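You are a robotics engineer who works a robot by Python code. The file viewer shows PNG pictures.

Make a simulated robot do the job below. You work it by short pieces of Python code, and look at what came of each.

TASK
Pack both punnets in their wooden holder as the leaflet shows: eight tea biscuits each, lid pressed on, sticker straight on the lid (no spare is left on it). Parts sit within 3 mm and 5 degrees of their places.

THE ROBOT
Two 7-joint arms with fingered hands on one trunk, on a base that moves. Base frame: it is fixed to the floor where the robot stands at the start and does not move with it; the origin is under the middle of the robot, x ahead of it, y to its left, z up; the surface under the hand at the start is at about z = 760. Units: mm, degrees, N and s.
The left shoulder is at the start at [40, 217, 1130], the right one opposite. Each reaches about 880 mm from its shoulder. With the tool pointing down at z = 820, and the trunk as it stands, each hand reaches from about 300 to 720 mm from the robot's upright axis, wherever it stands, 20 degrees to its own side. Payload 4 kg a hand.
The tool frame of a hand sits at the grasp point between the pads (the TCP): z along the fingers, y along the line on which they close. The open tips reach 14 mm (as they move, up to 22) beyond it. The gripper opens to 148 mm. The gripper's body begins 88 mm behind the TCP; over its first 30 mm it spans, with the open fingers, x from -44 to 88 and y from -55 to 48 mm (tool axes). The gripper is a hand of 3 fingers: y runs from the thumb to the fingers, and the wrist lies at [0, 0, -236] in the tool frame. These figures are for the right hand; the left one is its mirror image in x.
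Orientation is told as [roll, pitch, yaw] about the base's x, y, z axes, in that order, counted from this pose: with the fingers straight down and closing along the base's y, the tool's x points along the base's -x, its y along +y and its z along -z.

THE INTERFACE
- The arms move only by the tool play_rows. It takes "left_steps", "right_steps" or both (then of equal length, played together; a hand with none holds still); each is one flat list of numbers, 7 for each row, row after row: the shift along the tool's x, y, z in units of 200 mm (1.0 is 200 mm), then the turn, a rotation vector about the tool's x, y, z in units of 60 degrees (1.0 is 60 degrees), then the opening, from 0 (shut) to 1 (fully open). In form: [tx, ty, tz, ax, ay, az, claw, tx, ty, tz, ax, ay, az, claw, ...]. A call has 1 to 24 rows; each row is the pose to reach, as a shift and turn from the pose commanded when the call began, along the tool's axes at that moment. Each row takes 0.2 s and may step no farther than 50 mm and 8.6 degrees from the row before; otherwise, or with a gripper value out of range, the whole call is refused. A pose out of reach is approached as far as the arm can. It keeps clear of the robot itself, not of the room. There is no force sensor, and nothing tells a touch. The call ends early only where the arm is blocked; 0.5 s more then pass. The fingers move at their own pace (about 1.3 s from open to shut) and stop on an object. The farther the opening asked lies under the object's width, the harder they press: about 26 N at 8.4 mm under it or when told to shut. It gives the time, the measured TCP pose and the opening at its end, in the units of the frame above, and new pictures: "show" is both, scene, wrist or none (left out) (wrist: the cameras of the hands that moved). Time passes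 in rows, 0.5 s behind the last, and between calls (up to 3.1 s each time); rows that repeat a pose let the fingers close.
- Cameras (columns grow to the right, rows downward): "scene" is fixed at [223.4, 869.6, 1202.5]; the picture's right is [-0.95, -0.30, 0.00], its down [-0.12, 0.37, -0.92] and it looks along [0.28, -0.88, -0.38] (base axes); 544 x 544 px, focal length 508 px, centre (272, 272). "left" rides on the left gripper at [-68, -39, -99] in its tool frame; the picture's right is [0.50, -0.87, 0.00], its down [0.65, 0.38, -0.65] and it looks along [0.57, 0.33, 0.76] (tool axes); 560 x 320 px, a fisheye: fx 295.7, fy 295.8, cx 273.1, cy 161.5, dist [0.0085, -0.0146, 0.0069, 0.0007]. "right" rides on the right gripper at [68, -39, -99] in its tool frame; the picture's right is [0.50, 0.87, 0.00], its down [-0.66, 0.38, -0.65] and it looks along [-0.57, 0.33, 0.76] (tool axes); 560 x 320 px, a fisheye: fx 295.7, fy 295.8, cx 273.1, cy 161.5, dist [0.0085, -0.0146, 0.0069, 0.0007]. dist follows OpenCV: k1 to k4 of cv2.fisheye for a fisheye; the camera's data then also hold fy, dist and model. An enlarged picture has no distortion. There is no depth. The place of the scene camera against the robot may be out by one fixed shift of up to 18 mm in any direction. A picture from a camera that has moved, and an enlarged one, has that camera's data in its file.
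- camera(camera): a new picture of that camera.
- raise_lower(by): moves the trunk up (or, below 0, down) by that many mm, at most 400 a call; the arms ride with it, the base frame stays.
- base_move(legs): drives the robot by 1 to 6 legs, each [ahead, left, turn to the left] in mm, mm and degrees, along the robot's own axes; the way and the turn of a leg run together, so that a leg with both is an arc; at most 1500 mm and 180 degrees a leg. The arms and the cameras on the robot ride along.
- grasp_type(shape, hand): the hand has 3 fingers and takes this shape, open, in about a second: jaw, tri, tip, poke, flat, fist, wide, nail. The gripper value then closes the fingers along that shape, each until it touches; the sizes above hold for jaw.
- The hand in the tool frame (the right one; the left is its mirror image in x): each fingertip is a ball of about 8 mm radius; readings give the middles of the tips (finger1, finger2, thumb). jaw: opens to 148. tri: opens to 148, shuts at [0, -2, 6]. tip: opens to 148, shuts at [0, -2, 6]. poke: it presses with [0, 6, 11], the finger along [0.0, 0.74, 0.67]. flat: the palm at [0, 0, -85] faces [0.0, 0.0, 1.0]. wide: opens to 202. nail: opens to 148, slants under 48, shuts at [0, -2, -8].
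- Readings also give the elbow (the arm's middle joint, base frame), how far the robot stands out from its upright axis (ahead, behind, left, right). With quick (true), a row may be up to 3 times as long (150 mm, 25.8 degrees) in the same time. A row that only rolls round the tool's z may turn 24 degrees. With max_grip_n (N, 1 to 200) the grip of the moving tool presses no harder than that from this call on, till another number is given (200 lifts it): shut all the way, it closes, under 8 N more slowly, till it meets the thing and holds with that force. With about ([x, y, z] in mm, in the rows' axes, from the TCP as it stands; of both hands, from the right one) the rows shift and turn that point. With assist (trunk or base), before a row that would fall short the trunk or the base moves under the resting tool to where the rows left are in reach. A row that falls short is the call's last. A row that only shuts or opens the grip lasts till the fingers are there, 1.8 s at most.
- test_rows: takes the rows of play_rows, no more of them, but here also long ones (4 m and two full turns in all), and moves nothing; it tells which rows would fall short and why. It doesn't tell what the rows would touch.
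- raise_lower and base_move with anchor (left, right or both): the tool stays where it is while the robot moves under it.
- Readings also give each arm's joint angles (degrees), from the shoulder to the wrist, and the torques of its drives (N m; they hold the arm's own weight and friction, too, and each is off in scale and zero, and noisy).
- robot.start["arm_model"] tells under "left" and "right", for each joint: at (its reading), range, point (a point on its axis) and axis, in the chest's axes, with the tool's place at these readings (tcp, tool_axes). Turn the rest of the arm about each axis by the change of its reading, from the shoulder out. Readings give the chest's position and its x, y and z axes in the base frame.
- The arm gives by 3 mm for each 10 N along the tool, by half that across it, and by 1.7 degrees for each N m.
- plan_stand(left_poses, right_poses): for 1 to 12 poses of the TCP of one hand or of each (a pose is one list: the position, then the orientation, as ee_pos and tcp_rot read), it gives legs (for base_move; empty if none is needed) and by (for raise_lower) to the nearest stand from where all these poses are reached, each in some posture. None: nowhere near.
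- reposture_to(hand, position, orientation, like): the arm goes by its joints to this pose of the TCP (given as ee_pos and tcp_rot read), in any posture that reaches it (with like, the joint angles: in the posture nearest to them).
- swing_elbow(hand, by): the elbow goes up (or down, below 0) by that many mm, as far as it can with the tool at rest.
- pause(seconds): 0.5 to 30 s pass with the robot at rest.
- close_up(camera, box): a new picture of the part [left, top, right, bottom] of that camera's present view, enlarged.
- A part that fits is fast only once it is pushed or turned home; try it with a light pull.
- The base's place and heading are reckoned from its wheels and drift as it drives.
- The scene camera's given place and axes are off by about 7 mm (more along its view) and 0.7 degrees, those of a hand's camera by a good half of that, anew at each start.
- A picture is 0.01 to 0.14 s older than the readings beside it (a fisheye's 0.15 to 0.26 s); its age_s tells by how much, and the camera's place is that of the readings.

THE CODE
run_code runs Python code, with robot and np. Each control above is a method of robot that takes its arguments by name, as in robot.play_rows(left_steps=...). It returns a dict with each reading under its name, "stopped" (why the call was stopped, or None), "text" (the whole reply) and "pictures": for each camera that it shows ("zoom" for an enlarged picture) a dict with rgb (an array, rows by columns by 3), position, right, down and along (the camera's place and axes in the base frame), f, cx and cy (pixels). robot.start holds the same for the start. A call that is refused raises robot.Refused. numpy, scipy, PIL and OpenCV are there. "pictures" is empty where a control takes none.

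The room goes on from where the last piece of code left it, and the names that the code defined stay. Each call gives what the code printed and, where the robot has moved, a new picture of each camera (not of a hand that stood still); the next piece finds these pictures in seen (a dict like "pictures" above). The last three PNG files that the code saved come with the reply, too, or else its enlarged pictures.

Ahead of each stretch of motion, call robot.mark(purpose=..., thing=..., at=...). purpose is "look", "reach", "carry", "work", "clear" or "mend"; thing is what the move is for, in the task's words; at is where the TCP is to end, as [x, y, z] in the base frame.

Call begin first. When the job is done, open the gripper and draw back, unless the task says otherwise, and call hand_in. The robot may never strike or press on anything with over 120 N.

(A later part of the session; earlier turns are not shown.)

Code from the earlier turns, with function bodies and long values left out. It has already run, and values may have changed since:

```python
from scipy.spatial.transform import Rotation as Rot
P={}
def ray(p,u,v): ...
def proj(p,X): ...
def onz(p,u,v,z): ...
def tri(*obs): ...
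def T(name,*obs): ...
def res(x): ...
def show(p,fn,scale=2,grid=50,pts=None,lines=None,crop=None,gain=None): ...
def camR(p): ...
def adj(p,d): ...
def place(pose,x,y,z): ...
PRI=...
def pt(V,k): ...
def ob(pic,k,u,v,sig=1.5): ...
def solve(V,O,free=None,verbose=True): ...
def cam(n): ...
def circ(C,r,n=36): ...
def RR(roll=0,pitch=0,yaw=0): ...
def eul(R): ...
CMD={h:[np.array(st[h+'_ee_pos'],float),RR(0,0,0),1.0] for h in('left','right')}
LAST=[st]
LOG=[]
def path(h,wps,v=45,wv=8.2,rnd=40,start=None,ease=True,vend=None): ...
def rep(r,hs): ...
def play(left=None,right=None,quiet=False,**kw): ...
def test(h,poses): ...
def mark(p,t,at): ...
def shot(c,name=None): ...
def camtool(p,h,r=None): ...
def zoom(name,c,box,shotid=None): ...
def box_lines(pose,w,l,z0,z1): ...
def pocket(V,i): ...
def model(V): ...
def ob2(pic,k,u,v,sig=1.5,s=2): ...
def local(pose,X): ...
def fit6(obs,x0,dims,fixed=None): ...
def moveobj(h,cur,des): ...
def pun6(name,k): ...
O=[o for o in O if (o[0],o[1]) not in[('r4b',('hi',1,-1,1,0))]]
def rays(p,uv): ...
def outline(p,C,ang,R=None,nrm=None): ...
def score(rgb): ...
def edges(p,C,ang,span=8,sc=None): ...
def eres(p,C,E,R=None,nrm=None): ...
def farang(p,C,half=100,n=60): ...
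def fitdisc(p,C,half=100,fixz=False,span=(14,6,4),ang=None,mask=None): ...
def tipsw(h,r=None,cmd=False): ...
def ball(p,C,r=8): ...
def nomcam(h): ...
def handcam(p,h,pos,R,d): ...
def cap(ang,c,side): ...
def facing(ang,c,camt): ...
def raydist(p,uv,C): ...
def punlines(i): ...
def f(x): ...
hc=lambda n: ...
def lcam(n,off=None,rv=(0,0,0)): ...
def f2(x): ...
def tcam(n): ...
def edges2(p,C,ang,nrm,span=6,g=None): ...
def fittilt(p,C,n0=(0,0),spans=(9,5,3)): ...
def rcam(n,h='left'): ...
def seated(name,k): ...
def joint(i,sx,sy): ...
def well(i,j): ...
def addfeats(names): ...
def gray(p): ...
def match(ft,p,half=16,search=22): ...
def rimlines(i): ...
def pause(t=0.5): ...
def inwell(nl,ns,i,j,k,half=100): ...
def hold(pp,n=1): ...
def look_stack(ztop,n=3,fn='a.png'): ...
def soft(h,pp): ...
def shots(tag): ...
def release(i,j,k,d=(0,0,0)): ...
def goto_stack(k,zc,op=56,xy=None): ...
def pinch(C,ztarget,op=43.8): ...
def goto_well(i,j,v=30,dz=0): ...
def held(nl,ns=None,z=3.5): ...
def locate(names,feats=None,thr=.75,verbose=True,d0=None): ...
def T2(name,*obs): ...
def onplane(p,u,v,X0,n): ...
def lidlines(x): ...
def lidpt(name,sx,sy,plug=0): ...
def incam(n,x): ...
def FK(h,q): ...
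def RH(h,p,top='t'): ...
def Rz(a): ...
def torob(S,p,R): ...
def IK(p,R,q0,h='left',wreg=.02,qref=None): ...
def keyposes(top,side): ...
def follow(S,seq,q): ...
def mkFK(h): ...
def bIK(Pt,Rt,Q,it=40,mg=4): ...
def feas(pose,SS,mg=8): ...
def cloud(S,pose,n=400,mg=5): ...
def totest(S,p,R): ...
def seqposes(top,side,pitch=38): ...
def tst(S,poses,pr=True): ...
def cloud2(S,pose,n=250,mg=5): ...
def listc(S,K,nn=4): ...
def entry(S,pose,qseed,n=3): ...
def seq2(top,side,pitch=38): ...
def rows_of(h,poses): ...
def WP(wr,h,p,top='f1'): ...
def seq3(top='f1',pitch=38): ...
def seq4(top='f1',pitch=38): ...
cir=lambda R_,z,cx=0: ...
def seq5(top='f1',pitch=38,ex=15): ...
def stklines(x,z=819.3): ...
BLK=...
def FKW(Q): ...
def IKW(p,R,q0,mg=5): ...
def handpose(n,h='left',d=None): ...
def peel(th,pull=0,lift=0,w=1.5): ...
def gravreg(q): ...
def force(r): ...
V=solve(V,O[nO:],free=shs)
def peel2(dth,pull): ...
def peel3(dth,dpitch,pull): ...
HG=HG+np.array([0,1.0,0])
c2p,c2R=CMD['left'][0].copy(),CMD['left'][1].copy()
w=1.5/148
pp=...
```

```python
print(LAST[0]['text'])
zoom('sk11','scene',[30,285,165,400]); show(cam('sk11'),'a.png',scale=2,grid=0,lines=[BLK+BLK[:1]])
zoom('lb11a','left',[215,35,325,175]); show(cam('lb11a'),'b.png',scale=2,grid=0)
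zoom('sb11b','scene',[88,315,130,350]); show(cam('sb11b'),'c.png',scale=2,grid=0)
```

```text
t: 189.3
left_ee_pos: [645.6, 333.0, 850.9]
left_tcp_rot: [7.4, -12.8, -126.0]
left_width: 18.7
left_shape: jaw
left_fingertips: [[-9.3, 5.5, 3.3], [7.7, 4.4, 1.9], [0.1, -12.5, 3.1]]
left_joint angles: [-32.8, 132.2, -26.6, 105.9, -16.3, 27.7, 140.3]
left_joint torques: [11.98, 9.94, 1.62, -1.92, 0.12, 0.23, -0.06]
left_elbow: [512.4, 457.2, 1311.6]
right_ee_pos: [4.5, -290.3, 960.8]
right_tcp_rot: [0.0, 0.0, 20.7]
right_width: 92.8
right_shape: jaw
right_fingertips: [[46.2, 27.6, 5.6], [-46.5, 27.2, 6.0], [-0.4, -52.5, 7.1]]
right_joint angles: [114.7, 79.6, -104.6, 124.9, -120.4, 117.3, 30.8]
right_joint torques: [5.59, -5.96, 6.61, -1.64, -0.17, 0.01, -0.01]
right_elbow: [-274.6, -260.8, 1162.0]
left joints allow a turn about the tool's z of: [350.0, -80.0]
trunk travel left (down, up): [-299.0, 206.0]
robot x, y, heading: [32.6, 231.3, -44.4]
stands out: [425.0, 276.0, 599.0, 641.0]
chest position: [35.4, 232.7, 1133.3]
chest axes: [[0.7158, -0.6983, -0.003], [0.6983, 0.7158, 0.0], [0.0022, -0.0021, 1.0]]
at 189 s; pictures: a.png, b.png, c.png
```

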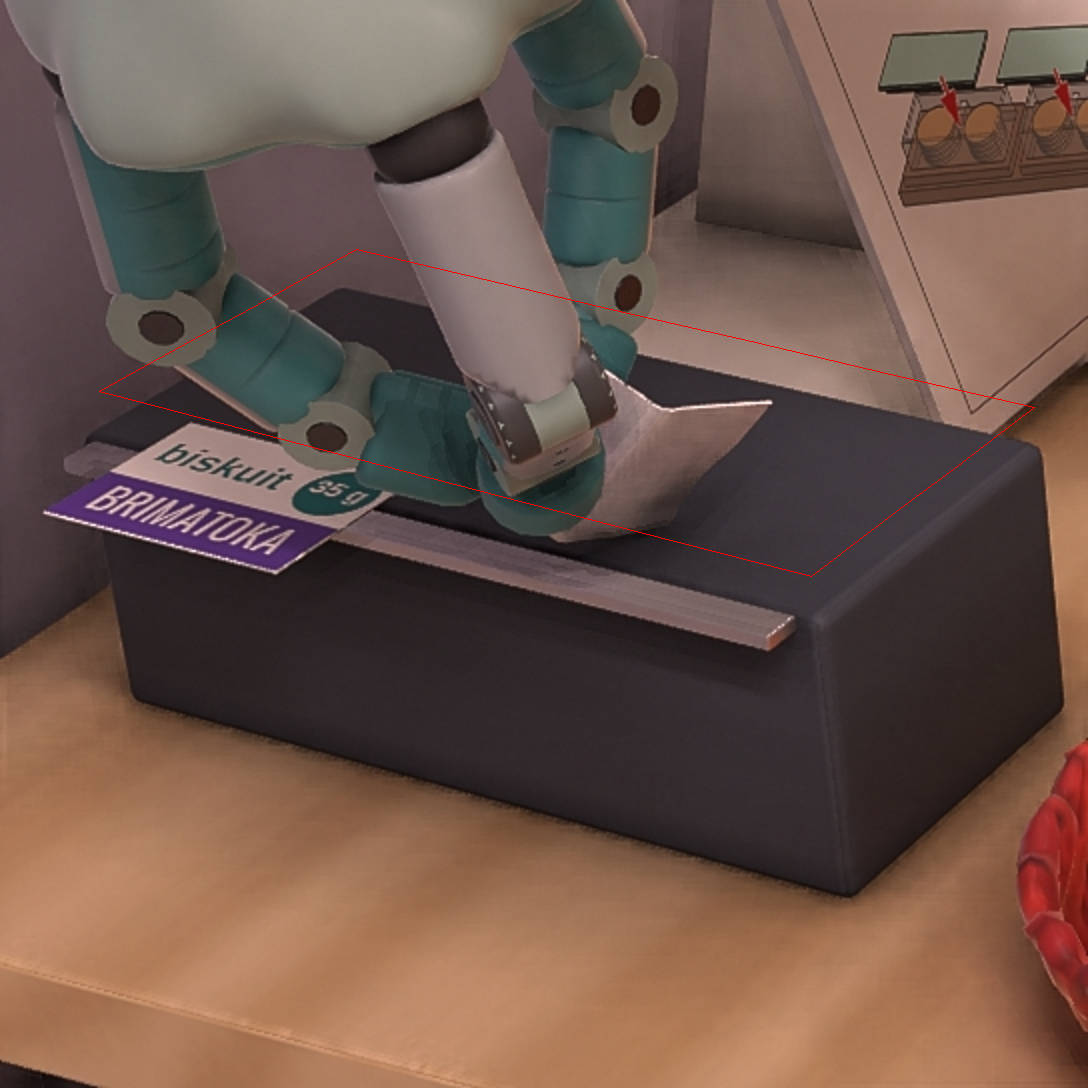

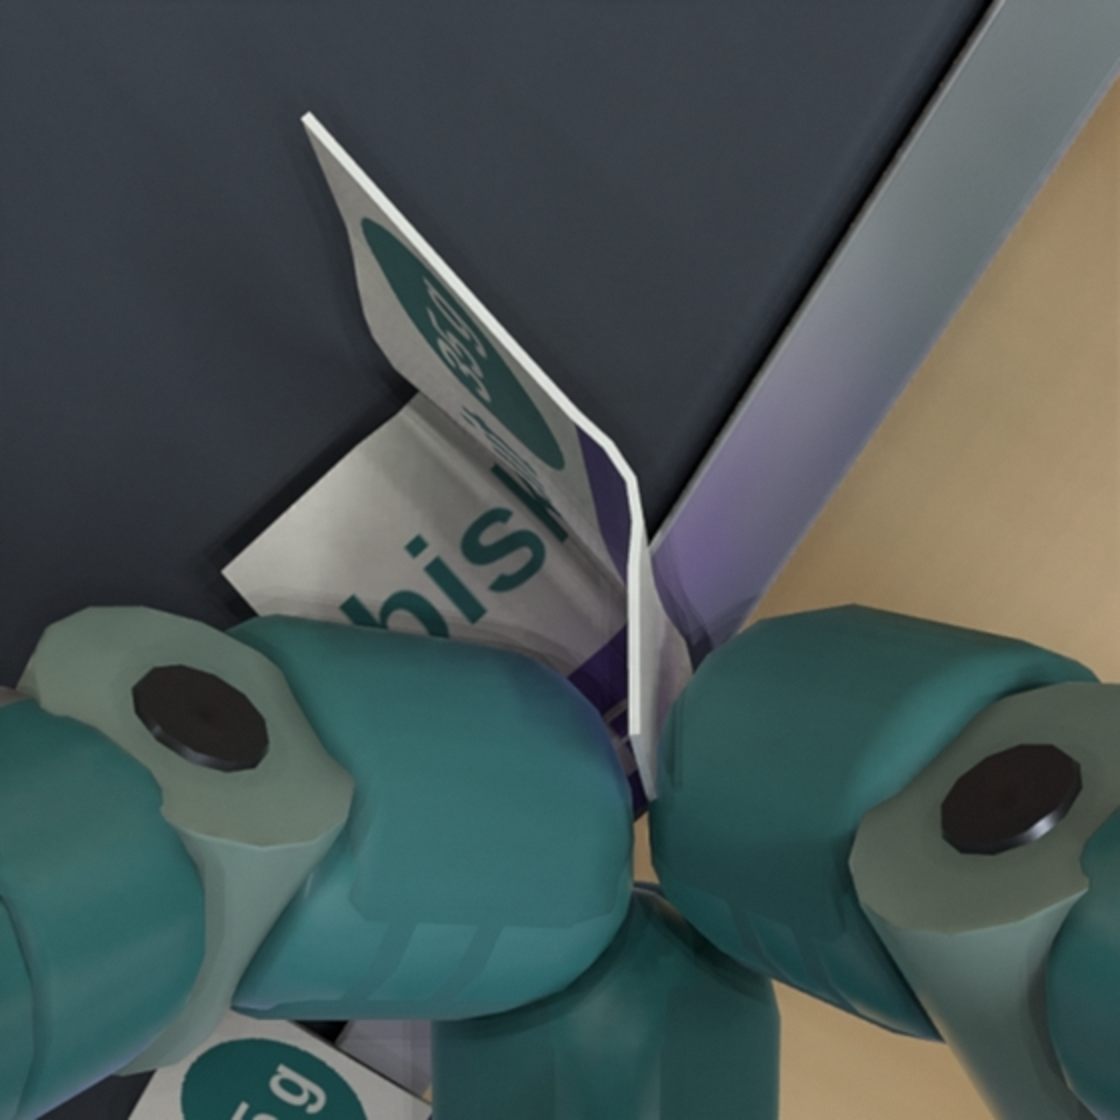

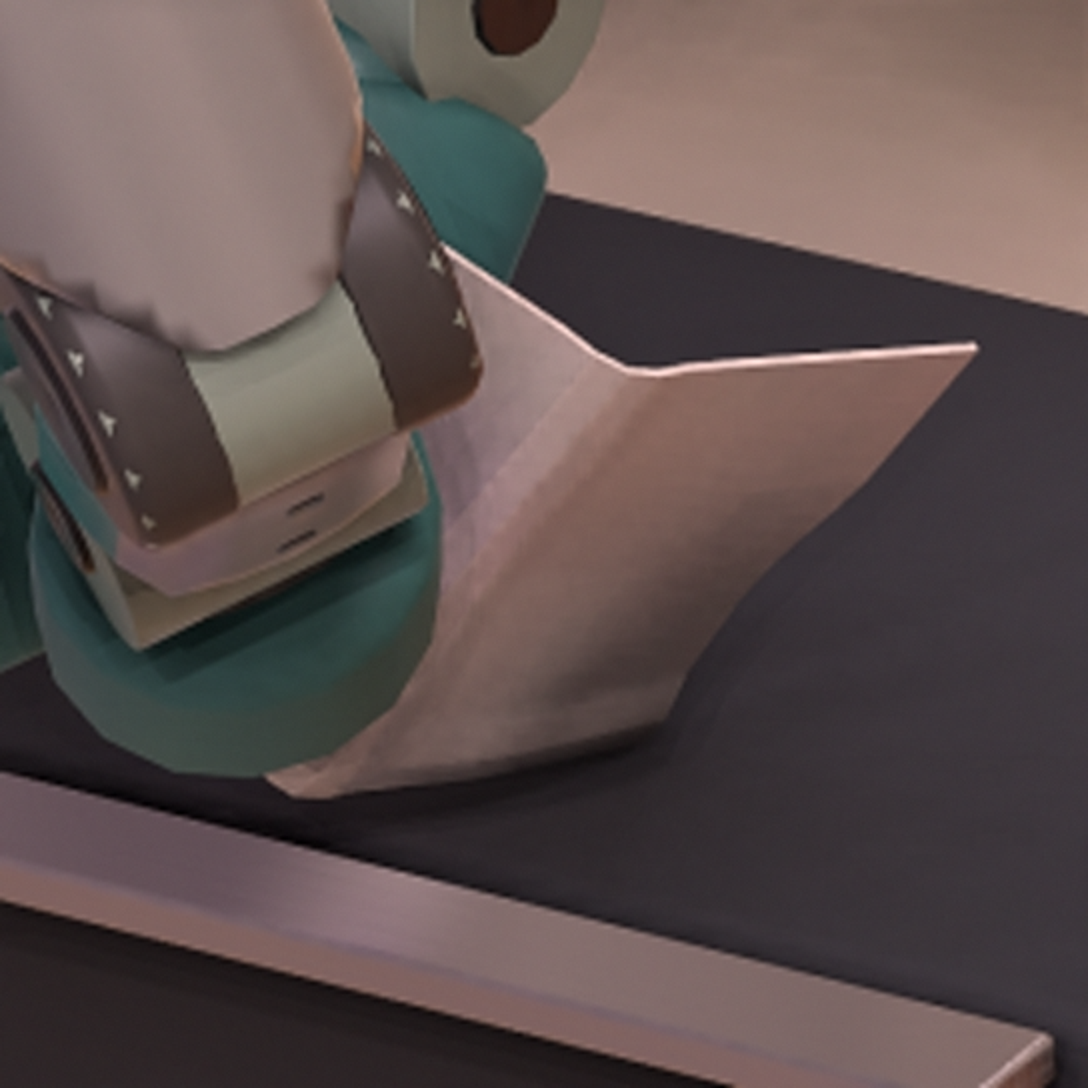

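```python
p=cam('sk11')
BLK2=[onz(p,u/2,v/2,818.8) for u,v in[(340,287),(1042,445),(822,618),(85,438)]]; print(np.round(BLK2,1), np.round(np.array(BLK2)-np.array(BLK),1))
s2c=[onz(p,u/2,v/2,819.3) for u,v in[(191,423),(276,571),(44,512)]]; print(s2c)
V['s2b']=V['s2']+[-5,20,0]
nO=len(O)
for n,k,u,v,sg in [('sk11',('stk','s2b',1,-1),191,423,1),('sk11',('stk','s2b',-1,1),276,571,1),('sk11',('stk','s2b',1,1),44,512,1),('lb11',('stk','s2b',1,-1),238,853,1),('lb11',('stk','s2b',1,1),415,949,1)]: ob2(n,k,u,v,sig=sg)
V['st1']=onz(p,768/2,640/2,818.7); V['st2']=onz(p,794/2,617/2,818.7); print(V['st1'],V['st2'])
ob2('lb11',('pt','st1'),851,133,sig=1); ob2('lb11',('pt','st2'),797,94,sig=1)
s_='n_'+P['lb11']['shot']; PRI[s_]=(np.zeros(6),np.array([3,3,3,.3,.3,.3]))
V=solve(V,O[nO:],free=[s_,'s2b'])
hp_,hR_=handpose('lb11'); print('hand',hp_,hp_-CMD['left'][0],[np.round(hp_+hR_@t,1) for t in np.array(LAST[0]['left_fingertips'])])
pts={}
for nm_,obs in [('A',[('lb11a',307,117),('sb11b',976,345)]),('B',[('lb11a',625,470),('sb11b',632,373)]),('D',[('lb11a',417,392),('sb11b',664,718)])]:
    X,e=tri(*[(cam(n),u/2,v/2) for n,u,v in obs]); pts[nm_]=X; print(nm_,X,e)
pts['E']=onz(cam('lb11a'),111,286,819.4); print(pts['E'])
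for a_,b_ in['AB','AD','DE','AE']: print(a_,b_,np.linalg.norm(pts[a_]-pts[b_]))
```

```text
[[749.2 249.9 818.8]
 [582.6 261.1 818.8]
 [587.6 327.9 818.8]
 [753.4 317.6 818.8]] [[ -7.8  15.2   0. ]
 [ -8.7  12.4   0. ]
 [ -9.4  11.4   0. ]
 [-10.2  15.7   0. ]]
[array([737.95, 307.01, 819.3 ]), array([686.81, 346.44, 819.3 ]), array([740.17, 343.04, 819.3 ])]
[592.46 337.04 818.7 ] [592.43 329.09 818.7 ]
cost 7.525278444410451 7
s2b [712.27 326.86  -3.85] +- [0.34 0.34 0.4 ]
n_tl189.3 [ 2.29  0.67 -1.43  0.08  0.02  0.3 ] +- [0.83 0.94 0.61 0.28 0.26 0.23]
  big ('lb11', ('pt', 'st1')) [ 3.25 -0.14]
  big ('lb11', ('pt', 'st2')) [-2.28  0.33]
hand [643.57 333.27 851.06] [-2.46 -0.77 -0.32] [array([642.6, 322. , 850.7]), array([651.6, 336.3, 848. ]), array([633.4, 339.6, 846.5])]
A [613.71 300.19 842.65] [0.5, 0.5]
B [618.76 322.91 851.68] [0.0, 0.0]
D [633.01 307.29 819.18] [1.2, 1.2]
[652.54 300.47 819.4 ]
A B 24.959671725316966
A D 31.206198903041933
D E 20.689003037224804
A E 45.2623344009179
at 189 s; pictures: none, as the robot has not moved
```

```python
pc=cam('lb11a')
def onsph(p,u,v,C,r):
    o,d=ray(p,u/2,v/2); b=d@(C-o); disc=b*b-((C-o)@(C-o)-r*r); return [o+d*(b+s*np.sqrt(max(disc,0))) for s in(-1,1)]
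print('C',onsph(pc,636,735,pts['B'],12))
print('cam',pc['position'])
tw=[hp_+hR_@t for t in np.array(LAST[0]['left_fingertips'])]
show(pc,'a.png',scale=2,grid=0,lines=[ball(pc,C,8.3) for C in tw])
ps_=cam('sb11b'); Cc=onsph(pc,636,735,pts['B'],12)
dAD=(pts['D']-pts['A'])/np.linalg.norm(pts['D']-pts['A'])
show(ps_,'b.png',scale=2,grid=0,lines=[ball(ps_,C,8.3) for C in tw]+[[pts['B'],c_,c_+dAD*33] for c_ in Cc])
for c_ in Cc:
    for t in tw:
        s=(t-c_)@dAD; print(np.round(c_),round(s,1),np.round(t-c_-s*dAD,1),round(np.linalg.norm(t-c_-s*dAD),1))
print(P['lb11a'].get('age_s'),P['sb11b'].get('age_s'))
```

```text
C [array([628.48, 329.48, 857.07]), array([628.48, 329.48, 857.07])]
cam [576.83 325.94 954.52]
[628. 329. 857.] 11.8 [  6.8 -10.2   2.5] 12.5
[628. 329. 857.] 22.6 [9.1 1.7 8. ] 12.2
[628. 329. 857.] 13.3 [-3.4  7.1 -0.6] 7.9
[628. 329. 857.] 11.8 [  6.8 -10.2   2.5] 12.5
[628. 329. 857.] 22.6 [9.1 1.7 8. ] 12.2
[628. 329. 857.] 13.3 [-3.4  7.1 -0.6] 7.9
0.235 0.086
at 189 s; pictures: a.png, b.png
```

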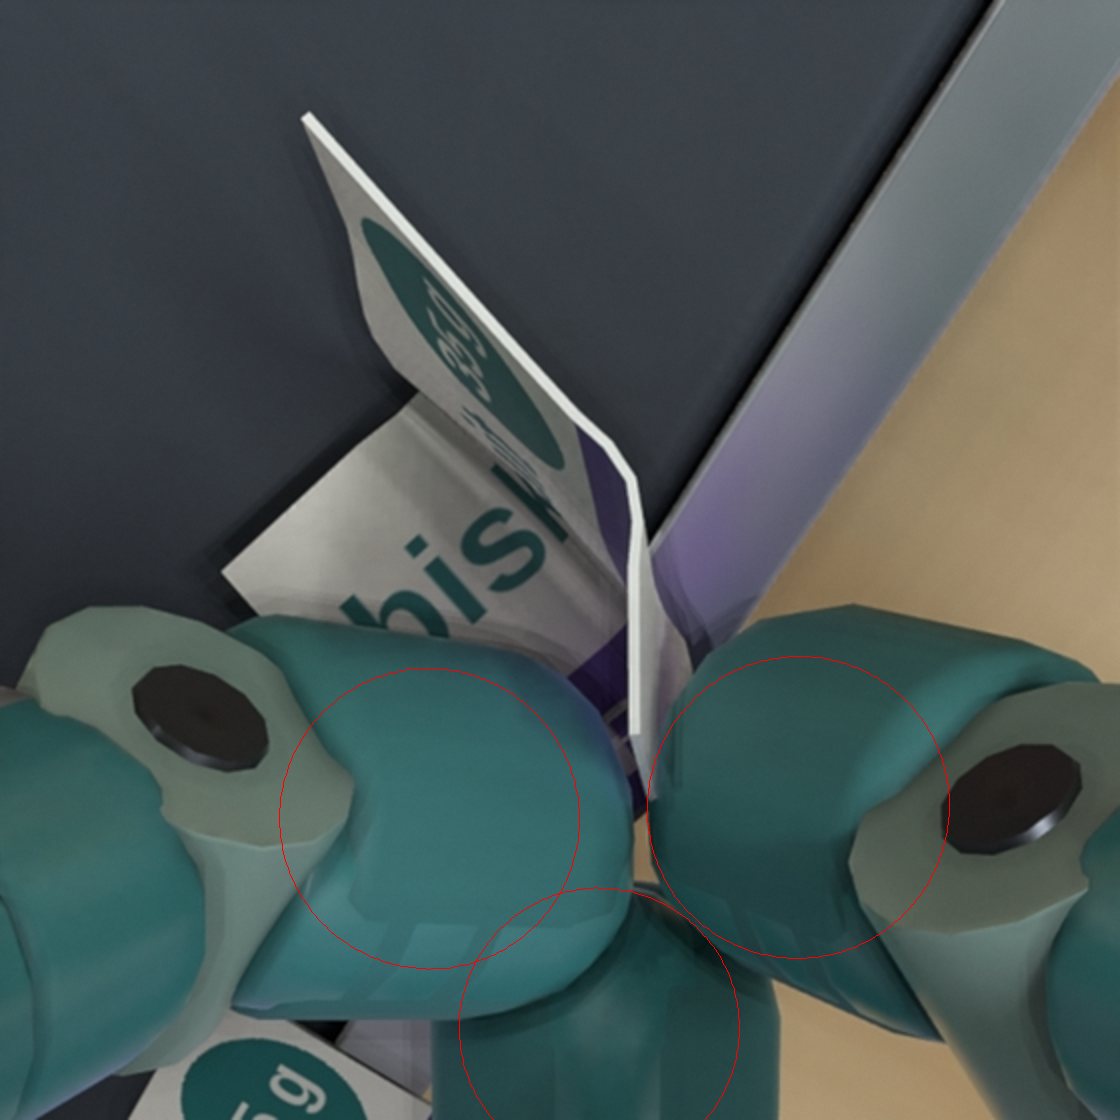

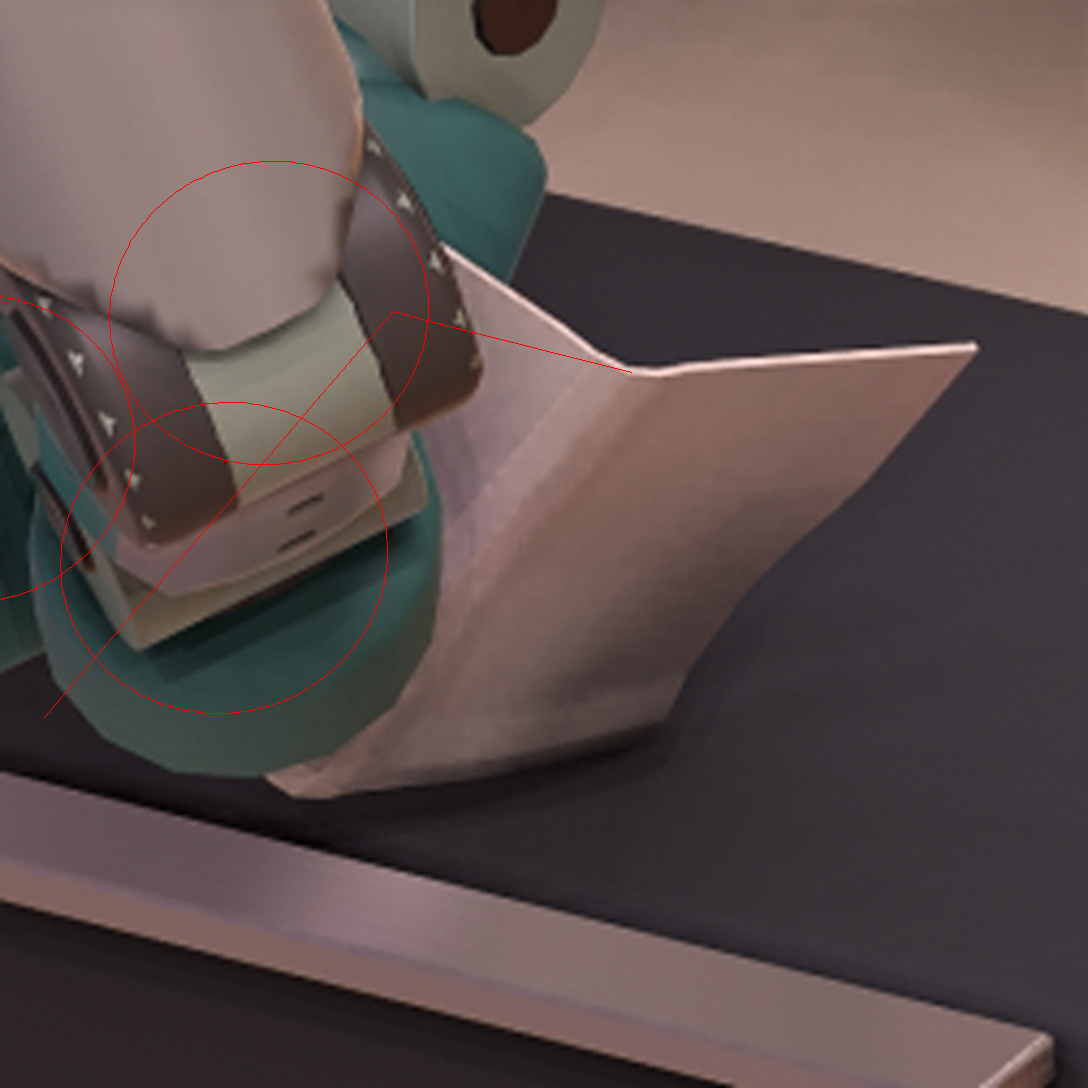

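```python
mark('mend','let sticker 1 settle on the dispenser',CMD['left'][0])
r=pause(0.5); rep(r,['left']); print(r['left_joint torques'])
zoom('lb12','left',[150,0,400,260]); show(cam('lb12'),'a.png',scale=2,grid=0)
zoom('sb12','scene',[70,305,135,370]); show(cam('sb12'),'b.png',scale=2,grid=0)
```

```text
left t 189.8 pos [645.7, 333.1, 850.6] err [-0.33 -0.94 -0.79] rot [7.4, -12.8, -126.0] w 15.7 tips [[-11.0, 7.1, 5.1], [10.9, 7.0, 4.4], [0.5, -15.5, 5.8]] q [-32.8, 132.2, -26.6, 105.8, -16.3, 27.7, 140.2] elb [517.9, 456.7, 1312.1]
[12.22, 9.6, 1.42, -1.79, 0.18, 0.14, -0.02]
at 190 s; pictures: scene, a.png, b.png
```

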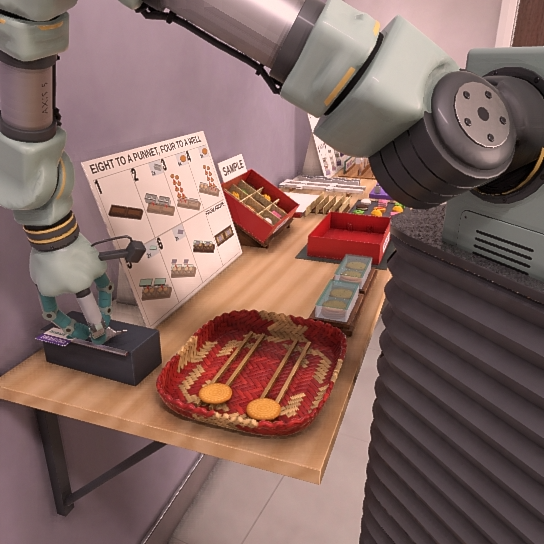

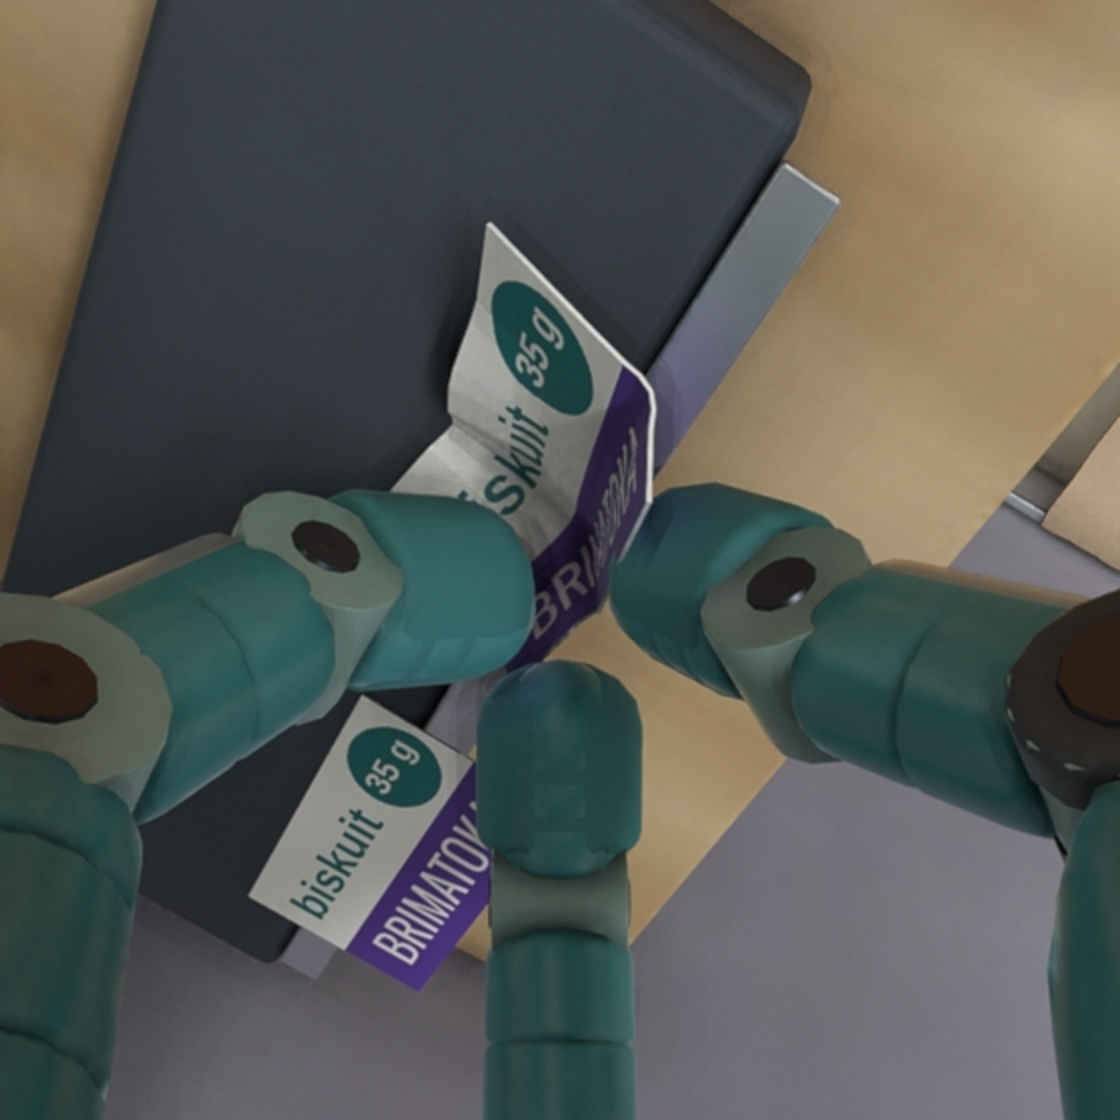

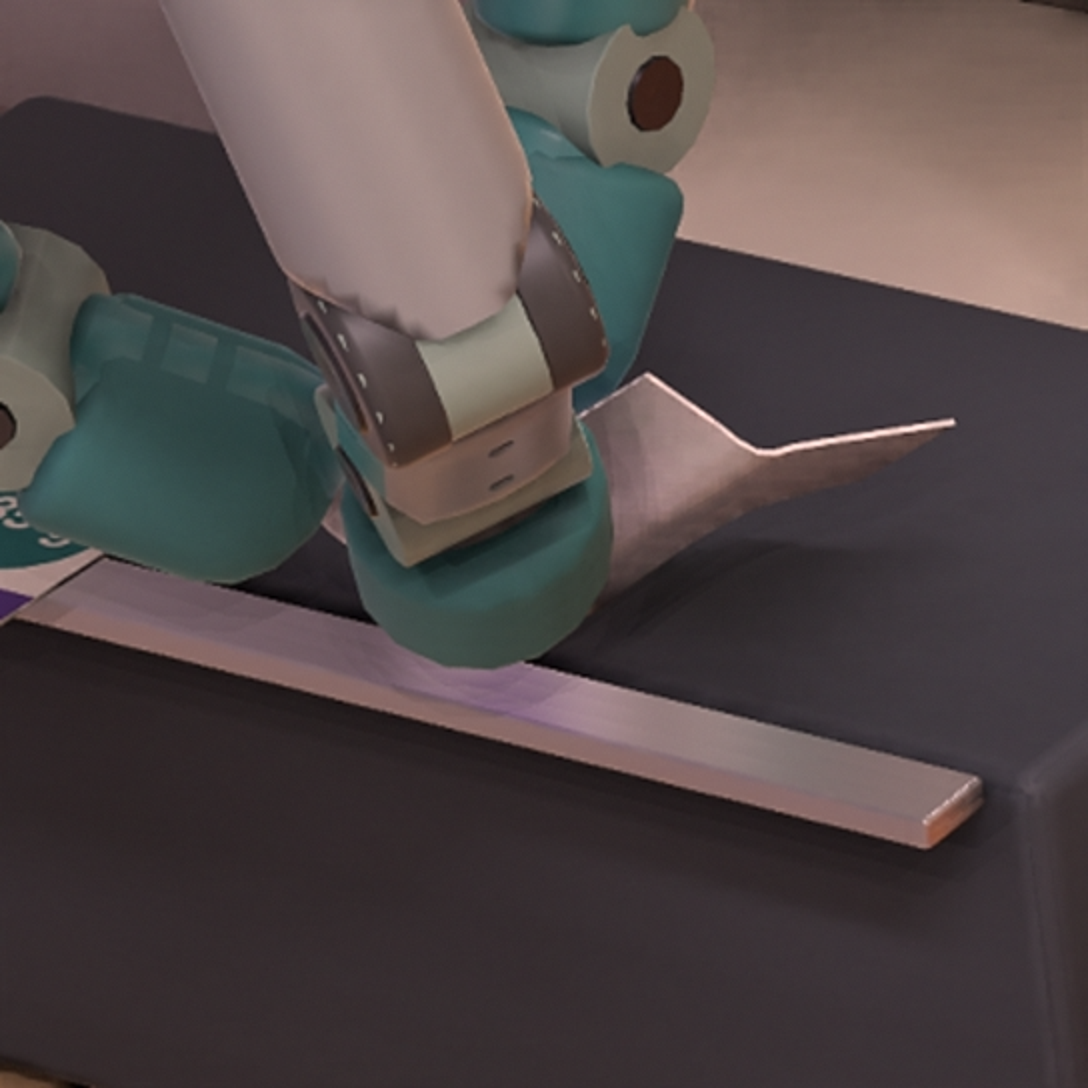

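```python
c3p,c3R=CMD['left'][0].copy(),CMD['left'][1].copy()
mark('mend','clear the hand from sticker 1',c3p+[0,12,30])
pp=[(c3p+[0,1,1],c3R,30/148),(c3p+[0,3,5],c3R,30/148),(c3p+[0,7,15],c3R,30/148),(c3p+[0,11,27],c3R,30/148),(c3p+[0,12,30],c3R,30/148),(c3p+[0,12,30],c3R,30/148)]
play(left=pp)
zoom('lb13','left',[150,0,400,260]); show(cam('lb13'),'a.png',scale=2,grid=0)
zoom('sb13','scene',[70,305,135,370]); show(cam('sb13'),'b.png',scale=2,grid=0)
```

```text
left t 191.6 pos [645.8, 345.0, 880.4] err [-0.23 -1.04 -0.99] rot [7.4, -12.8, -126.0] w 30.9 tips [[-20.8, 11.1, 6.1], [21.1, 12.2, 5.7], [0.0, -23.1, 5.4]] q [-26.9, 133.9, -30.9, 106.4, -16.9, 32.1, 138.1] elb [497.7, 466.1, 1334.2]
at 193 s; pictures: scene, left, a.png, b.png
```

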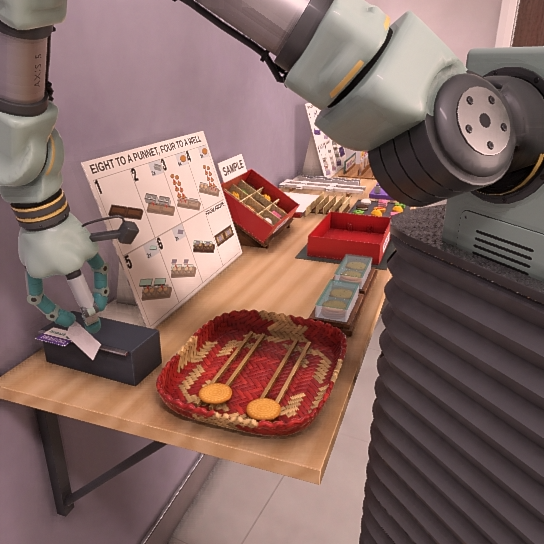

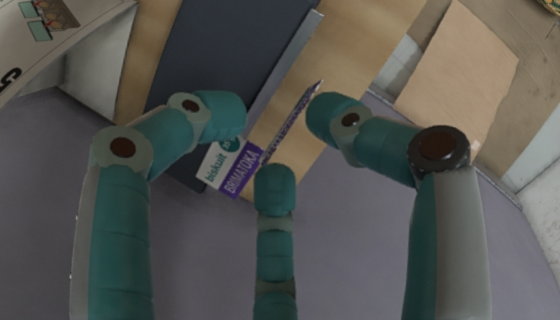

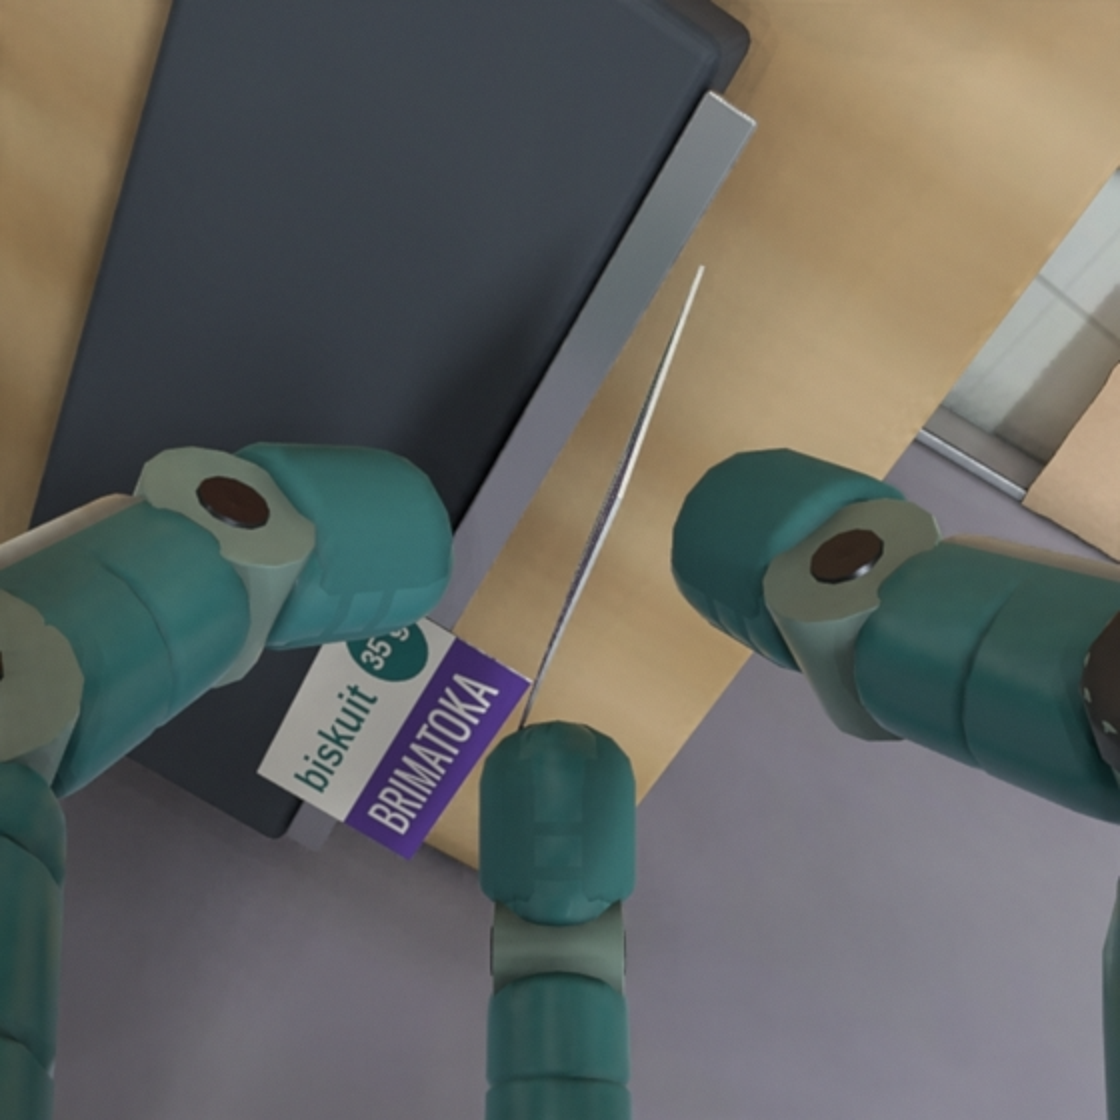

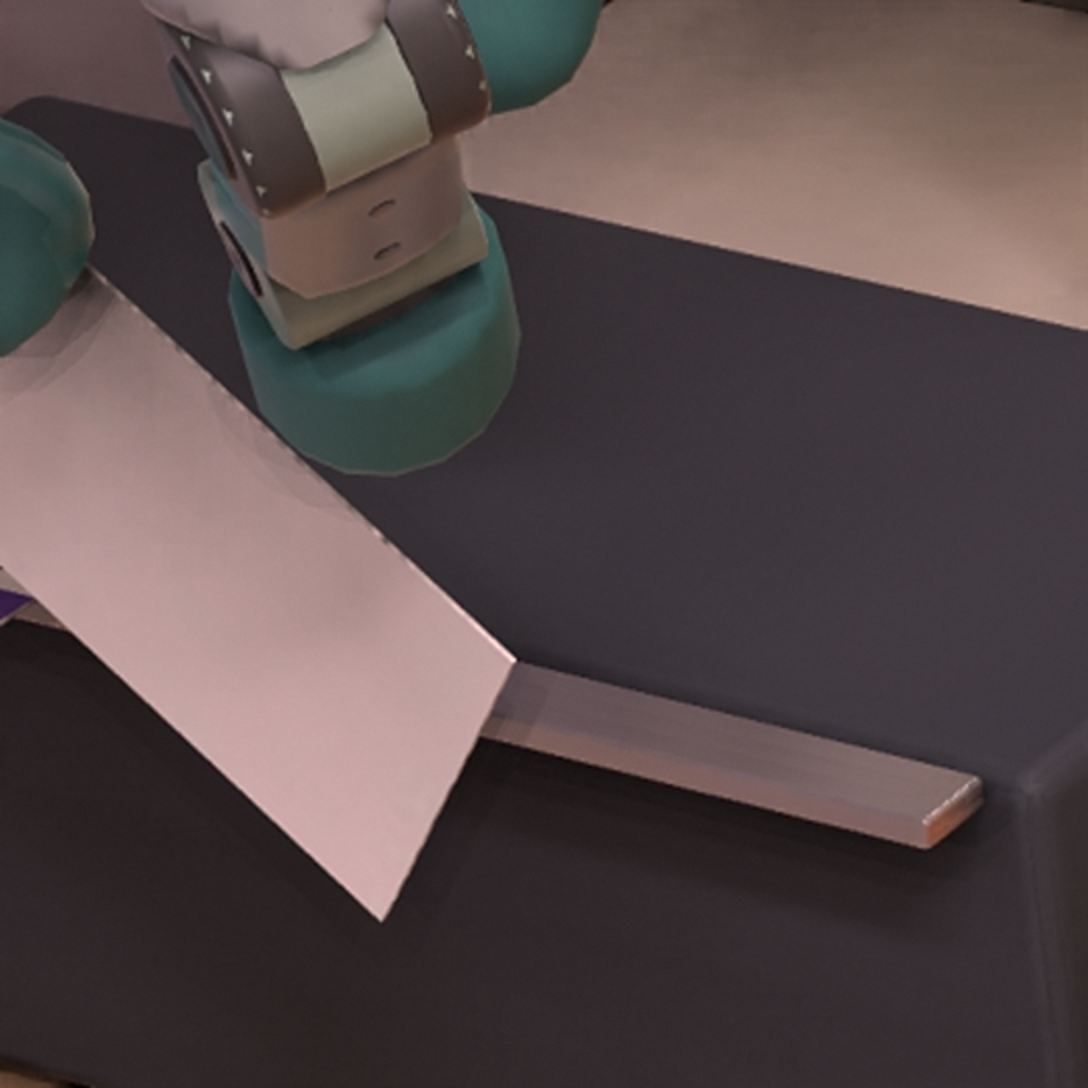

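```python
zoom('sb13b','scene',[52,300,118,366]); show(cam('sb13b'),'b.png',scale=2,grid=0)
zoom('lb13b','left',[235,60,345,190]); show(cam('lb13b'),'a.png',scale=2,grid=0)
print(P['lb13']['shot'],P['lb13b']['shot'],P['lb13b'].get('age_s'))
```

```text
tl191.6 tl191.6 0.224
at 193 s; pictures: b.png, a.png
```

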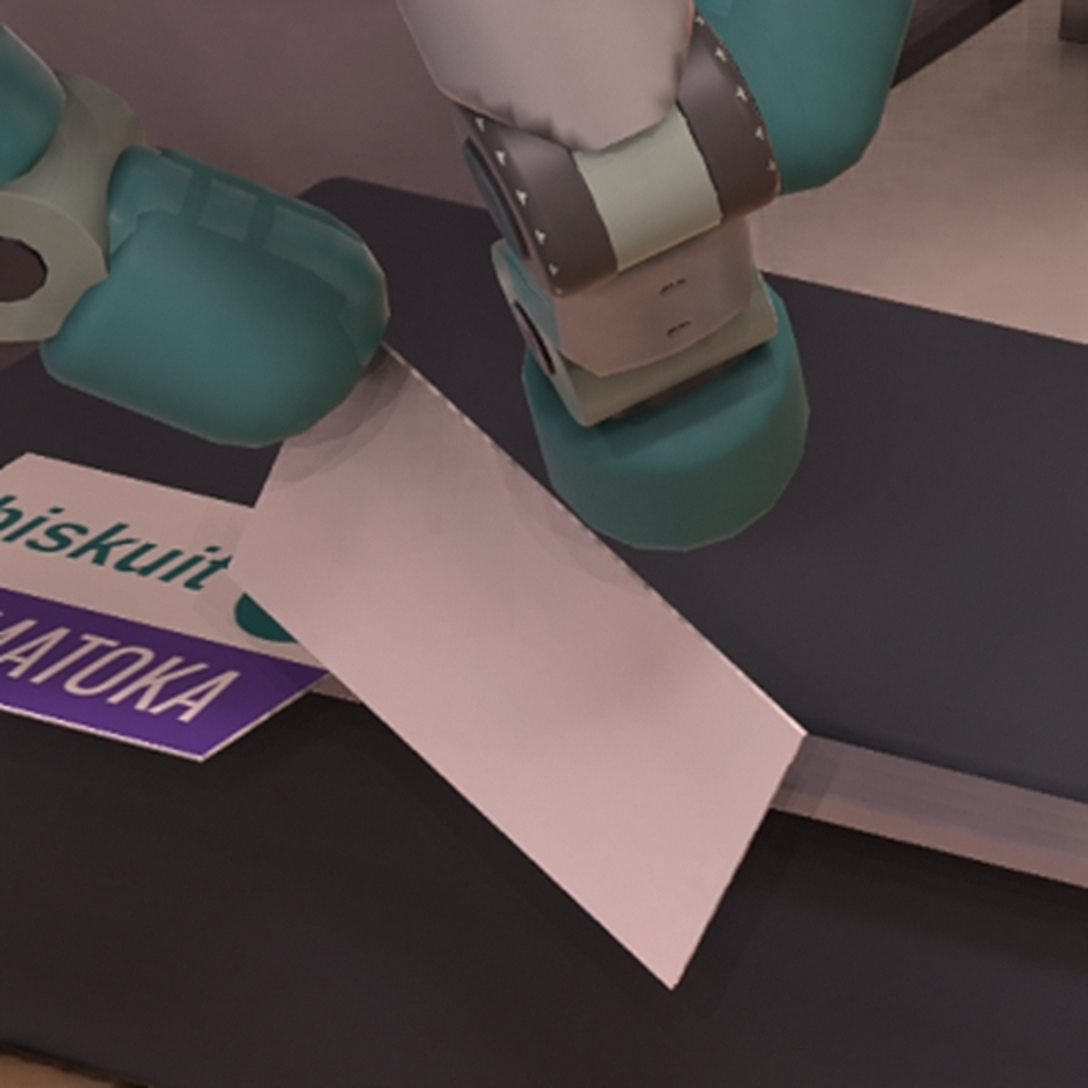

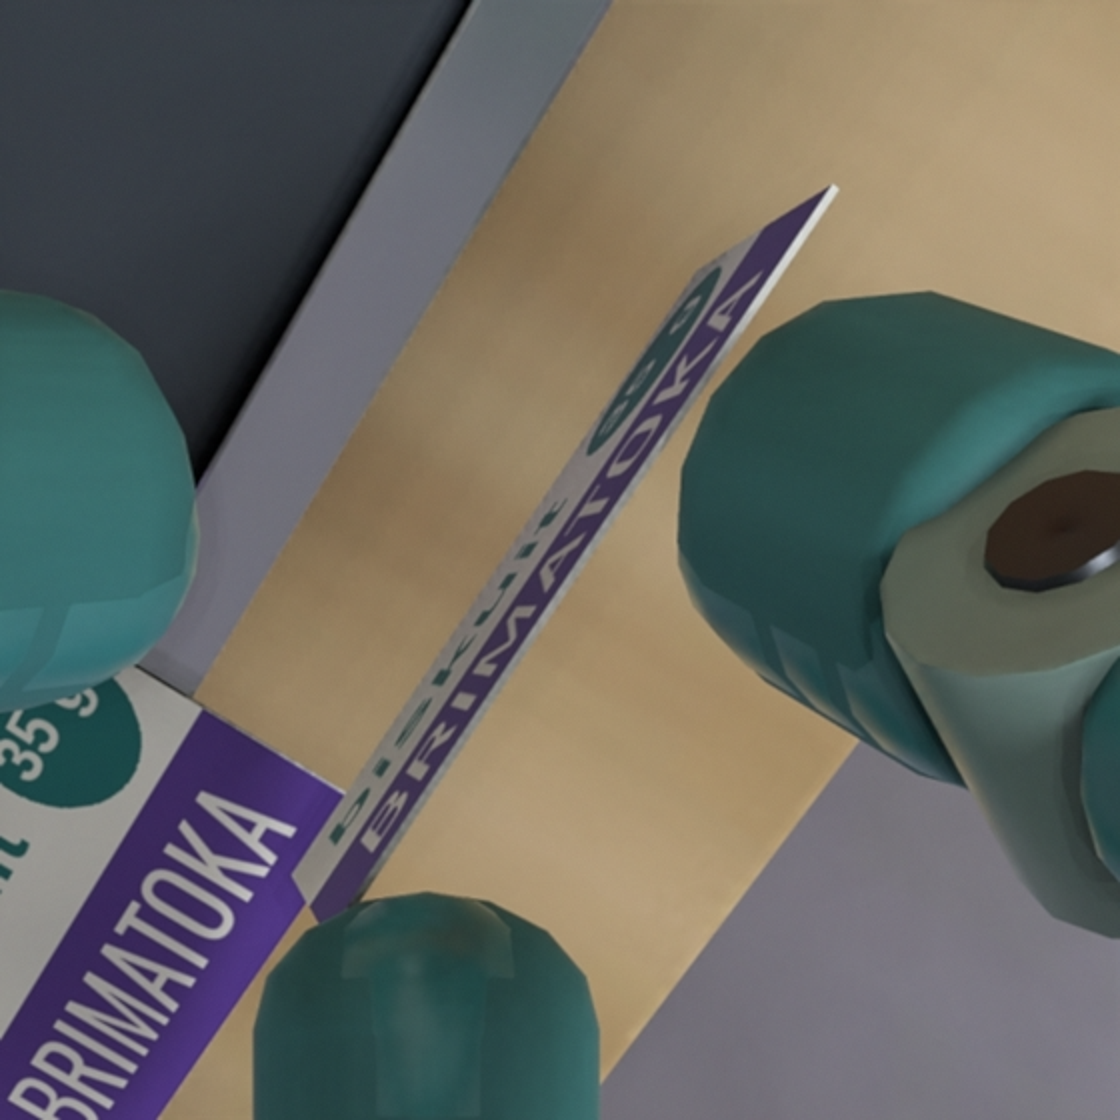

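```python
def stkpt(name,sx,sy):
    def f(V):
        x=V[name]; return x[:3]+Rot.from_rotvec(np.radians(x[3:])).apply([sx*27,sy*17.95,0])
    return ('fn',f,name,(sx,sy))
def stk6(x):
    R=Rot.from_rotvec(np.radians(x[3:])); c=[(1,1),(-1,1),(-1,-1),(1,-1),(1,1)]
    return [[np.array(x[:3])+R.apply([a*27,b*17.95,0]) for a,b in c]]
P['lb13b']['shot']='tl193'
V['H1']=np.r_[640,350,840,np.degrees(Rot.from_euler('xy',[90,-28],degrees=True).as_rotvec())]
nO=len(O)
for n,k,u,v,sg in [('lb13b',stkpt('H1',-1,1),833,186,1.5),('lb13b',stkpt('H1',-1,-1),697,268,1.5),('lb13b',stkpt('H1',1,-1),290,872,2),('sb13b',stkpt('H1',-1,1),806,735,1.5),('sb13b',stkpt('H1',-1,-1),672,990,1.5),('sb13b',stkpt('H1',1,-1),227,567,1.5),
   ('lb13b',('stk','s2b',-1,1),344,793,1.5)]: ob2(n,k,u,v,sig=sg)
PRI['n_tl193']=(V['n_'+P['lb11']['shot']].copy(),np.array([2,2,2,.2,.2,.2]))
V=solve(V,O[nO:],free=['n_tl193','H1'])
hp_,hR_=handpose('lb13b'); print('hand',hp_,hp_-CMD['left'][0]); tips=np.array(LAST[0]['left_fingertips'])
print('corners',np.round(stk6(V['H1'])[0],1)); print('in tool',np.round((np.array(stk6(V['H1'])[0])-hp_)@hR_,1)); print(tips)
RS=Rot.from_rotvec(np.radians(V['H1'][3:])).as_matrix(); print('tips in sticker frame',np.round([(hp_+hR_@t-V['H1'][:3])@RS for t in tips],1)); print('tool axes in sticker frame',np.round(RS.T@hR_,2))
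show(cam('lb13b'),'a.png',scale=2,grid=0,lines=stk6(V['H1'])+[ball(cam('lb13b'),hp_+hR_@t,8.3) for t in tips])
show(cam('sb13b'),'b.png',scale=2,grid=0,lines=stk6(V['H1'])+[ball(cam('sb13b'),hp_+hR_@t,8.3) for t in tips])
```

```text
cost 2.0666862764289924 7
H1 [649.99 349.22 838.39  84.83 -31.24  19.91] +- [0.3  0.3  0.28 0.45 0.28 0.35]
n_tl193 [ 3.98  0.05 -3.   -0.02  0.05  0.29] +- [0.69 0.65 0.95 0.19 0.19 0.19]
hand [641.86 347.5  881.25] [-4.17  1.45 -0.13]
corners [[662.8 347.6 868.1]
 [617.9 353.5 838.8]
 [637.2 350.8 808.7]
 [682.1 345.  838. ]
 [662.8 347.6 868.1]]
in tool [[ 15.2  15.3  12.1]
 [  0.3 -28.4  40.1]
 [ 16.1 -15.   69.4]
 [ 31.   28.8  41.4]
 [ 15.2  15.3  12.1]]
[[-20.8  11.1   6.1]
 [ 21.1  12.2   5.7]
 [  0.  -23.1   5.4]]
tips in sticker frame [[16.8 40.3 27.3]
 [29.4 21.7 -8.1]
 [-4.8 44.5 -6.1]]
tool axes in sticker frame [[ 0.27  0.81 -0.52]
 [-0.44 -0.37 -0.82]
 [-0.85  0.45  0.25]]
at 193 s; pictures: a.png, b.png
```

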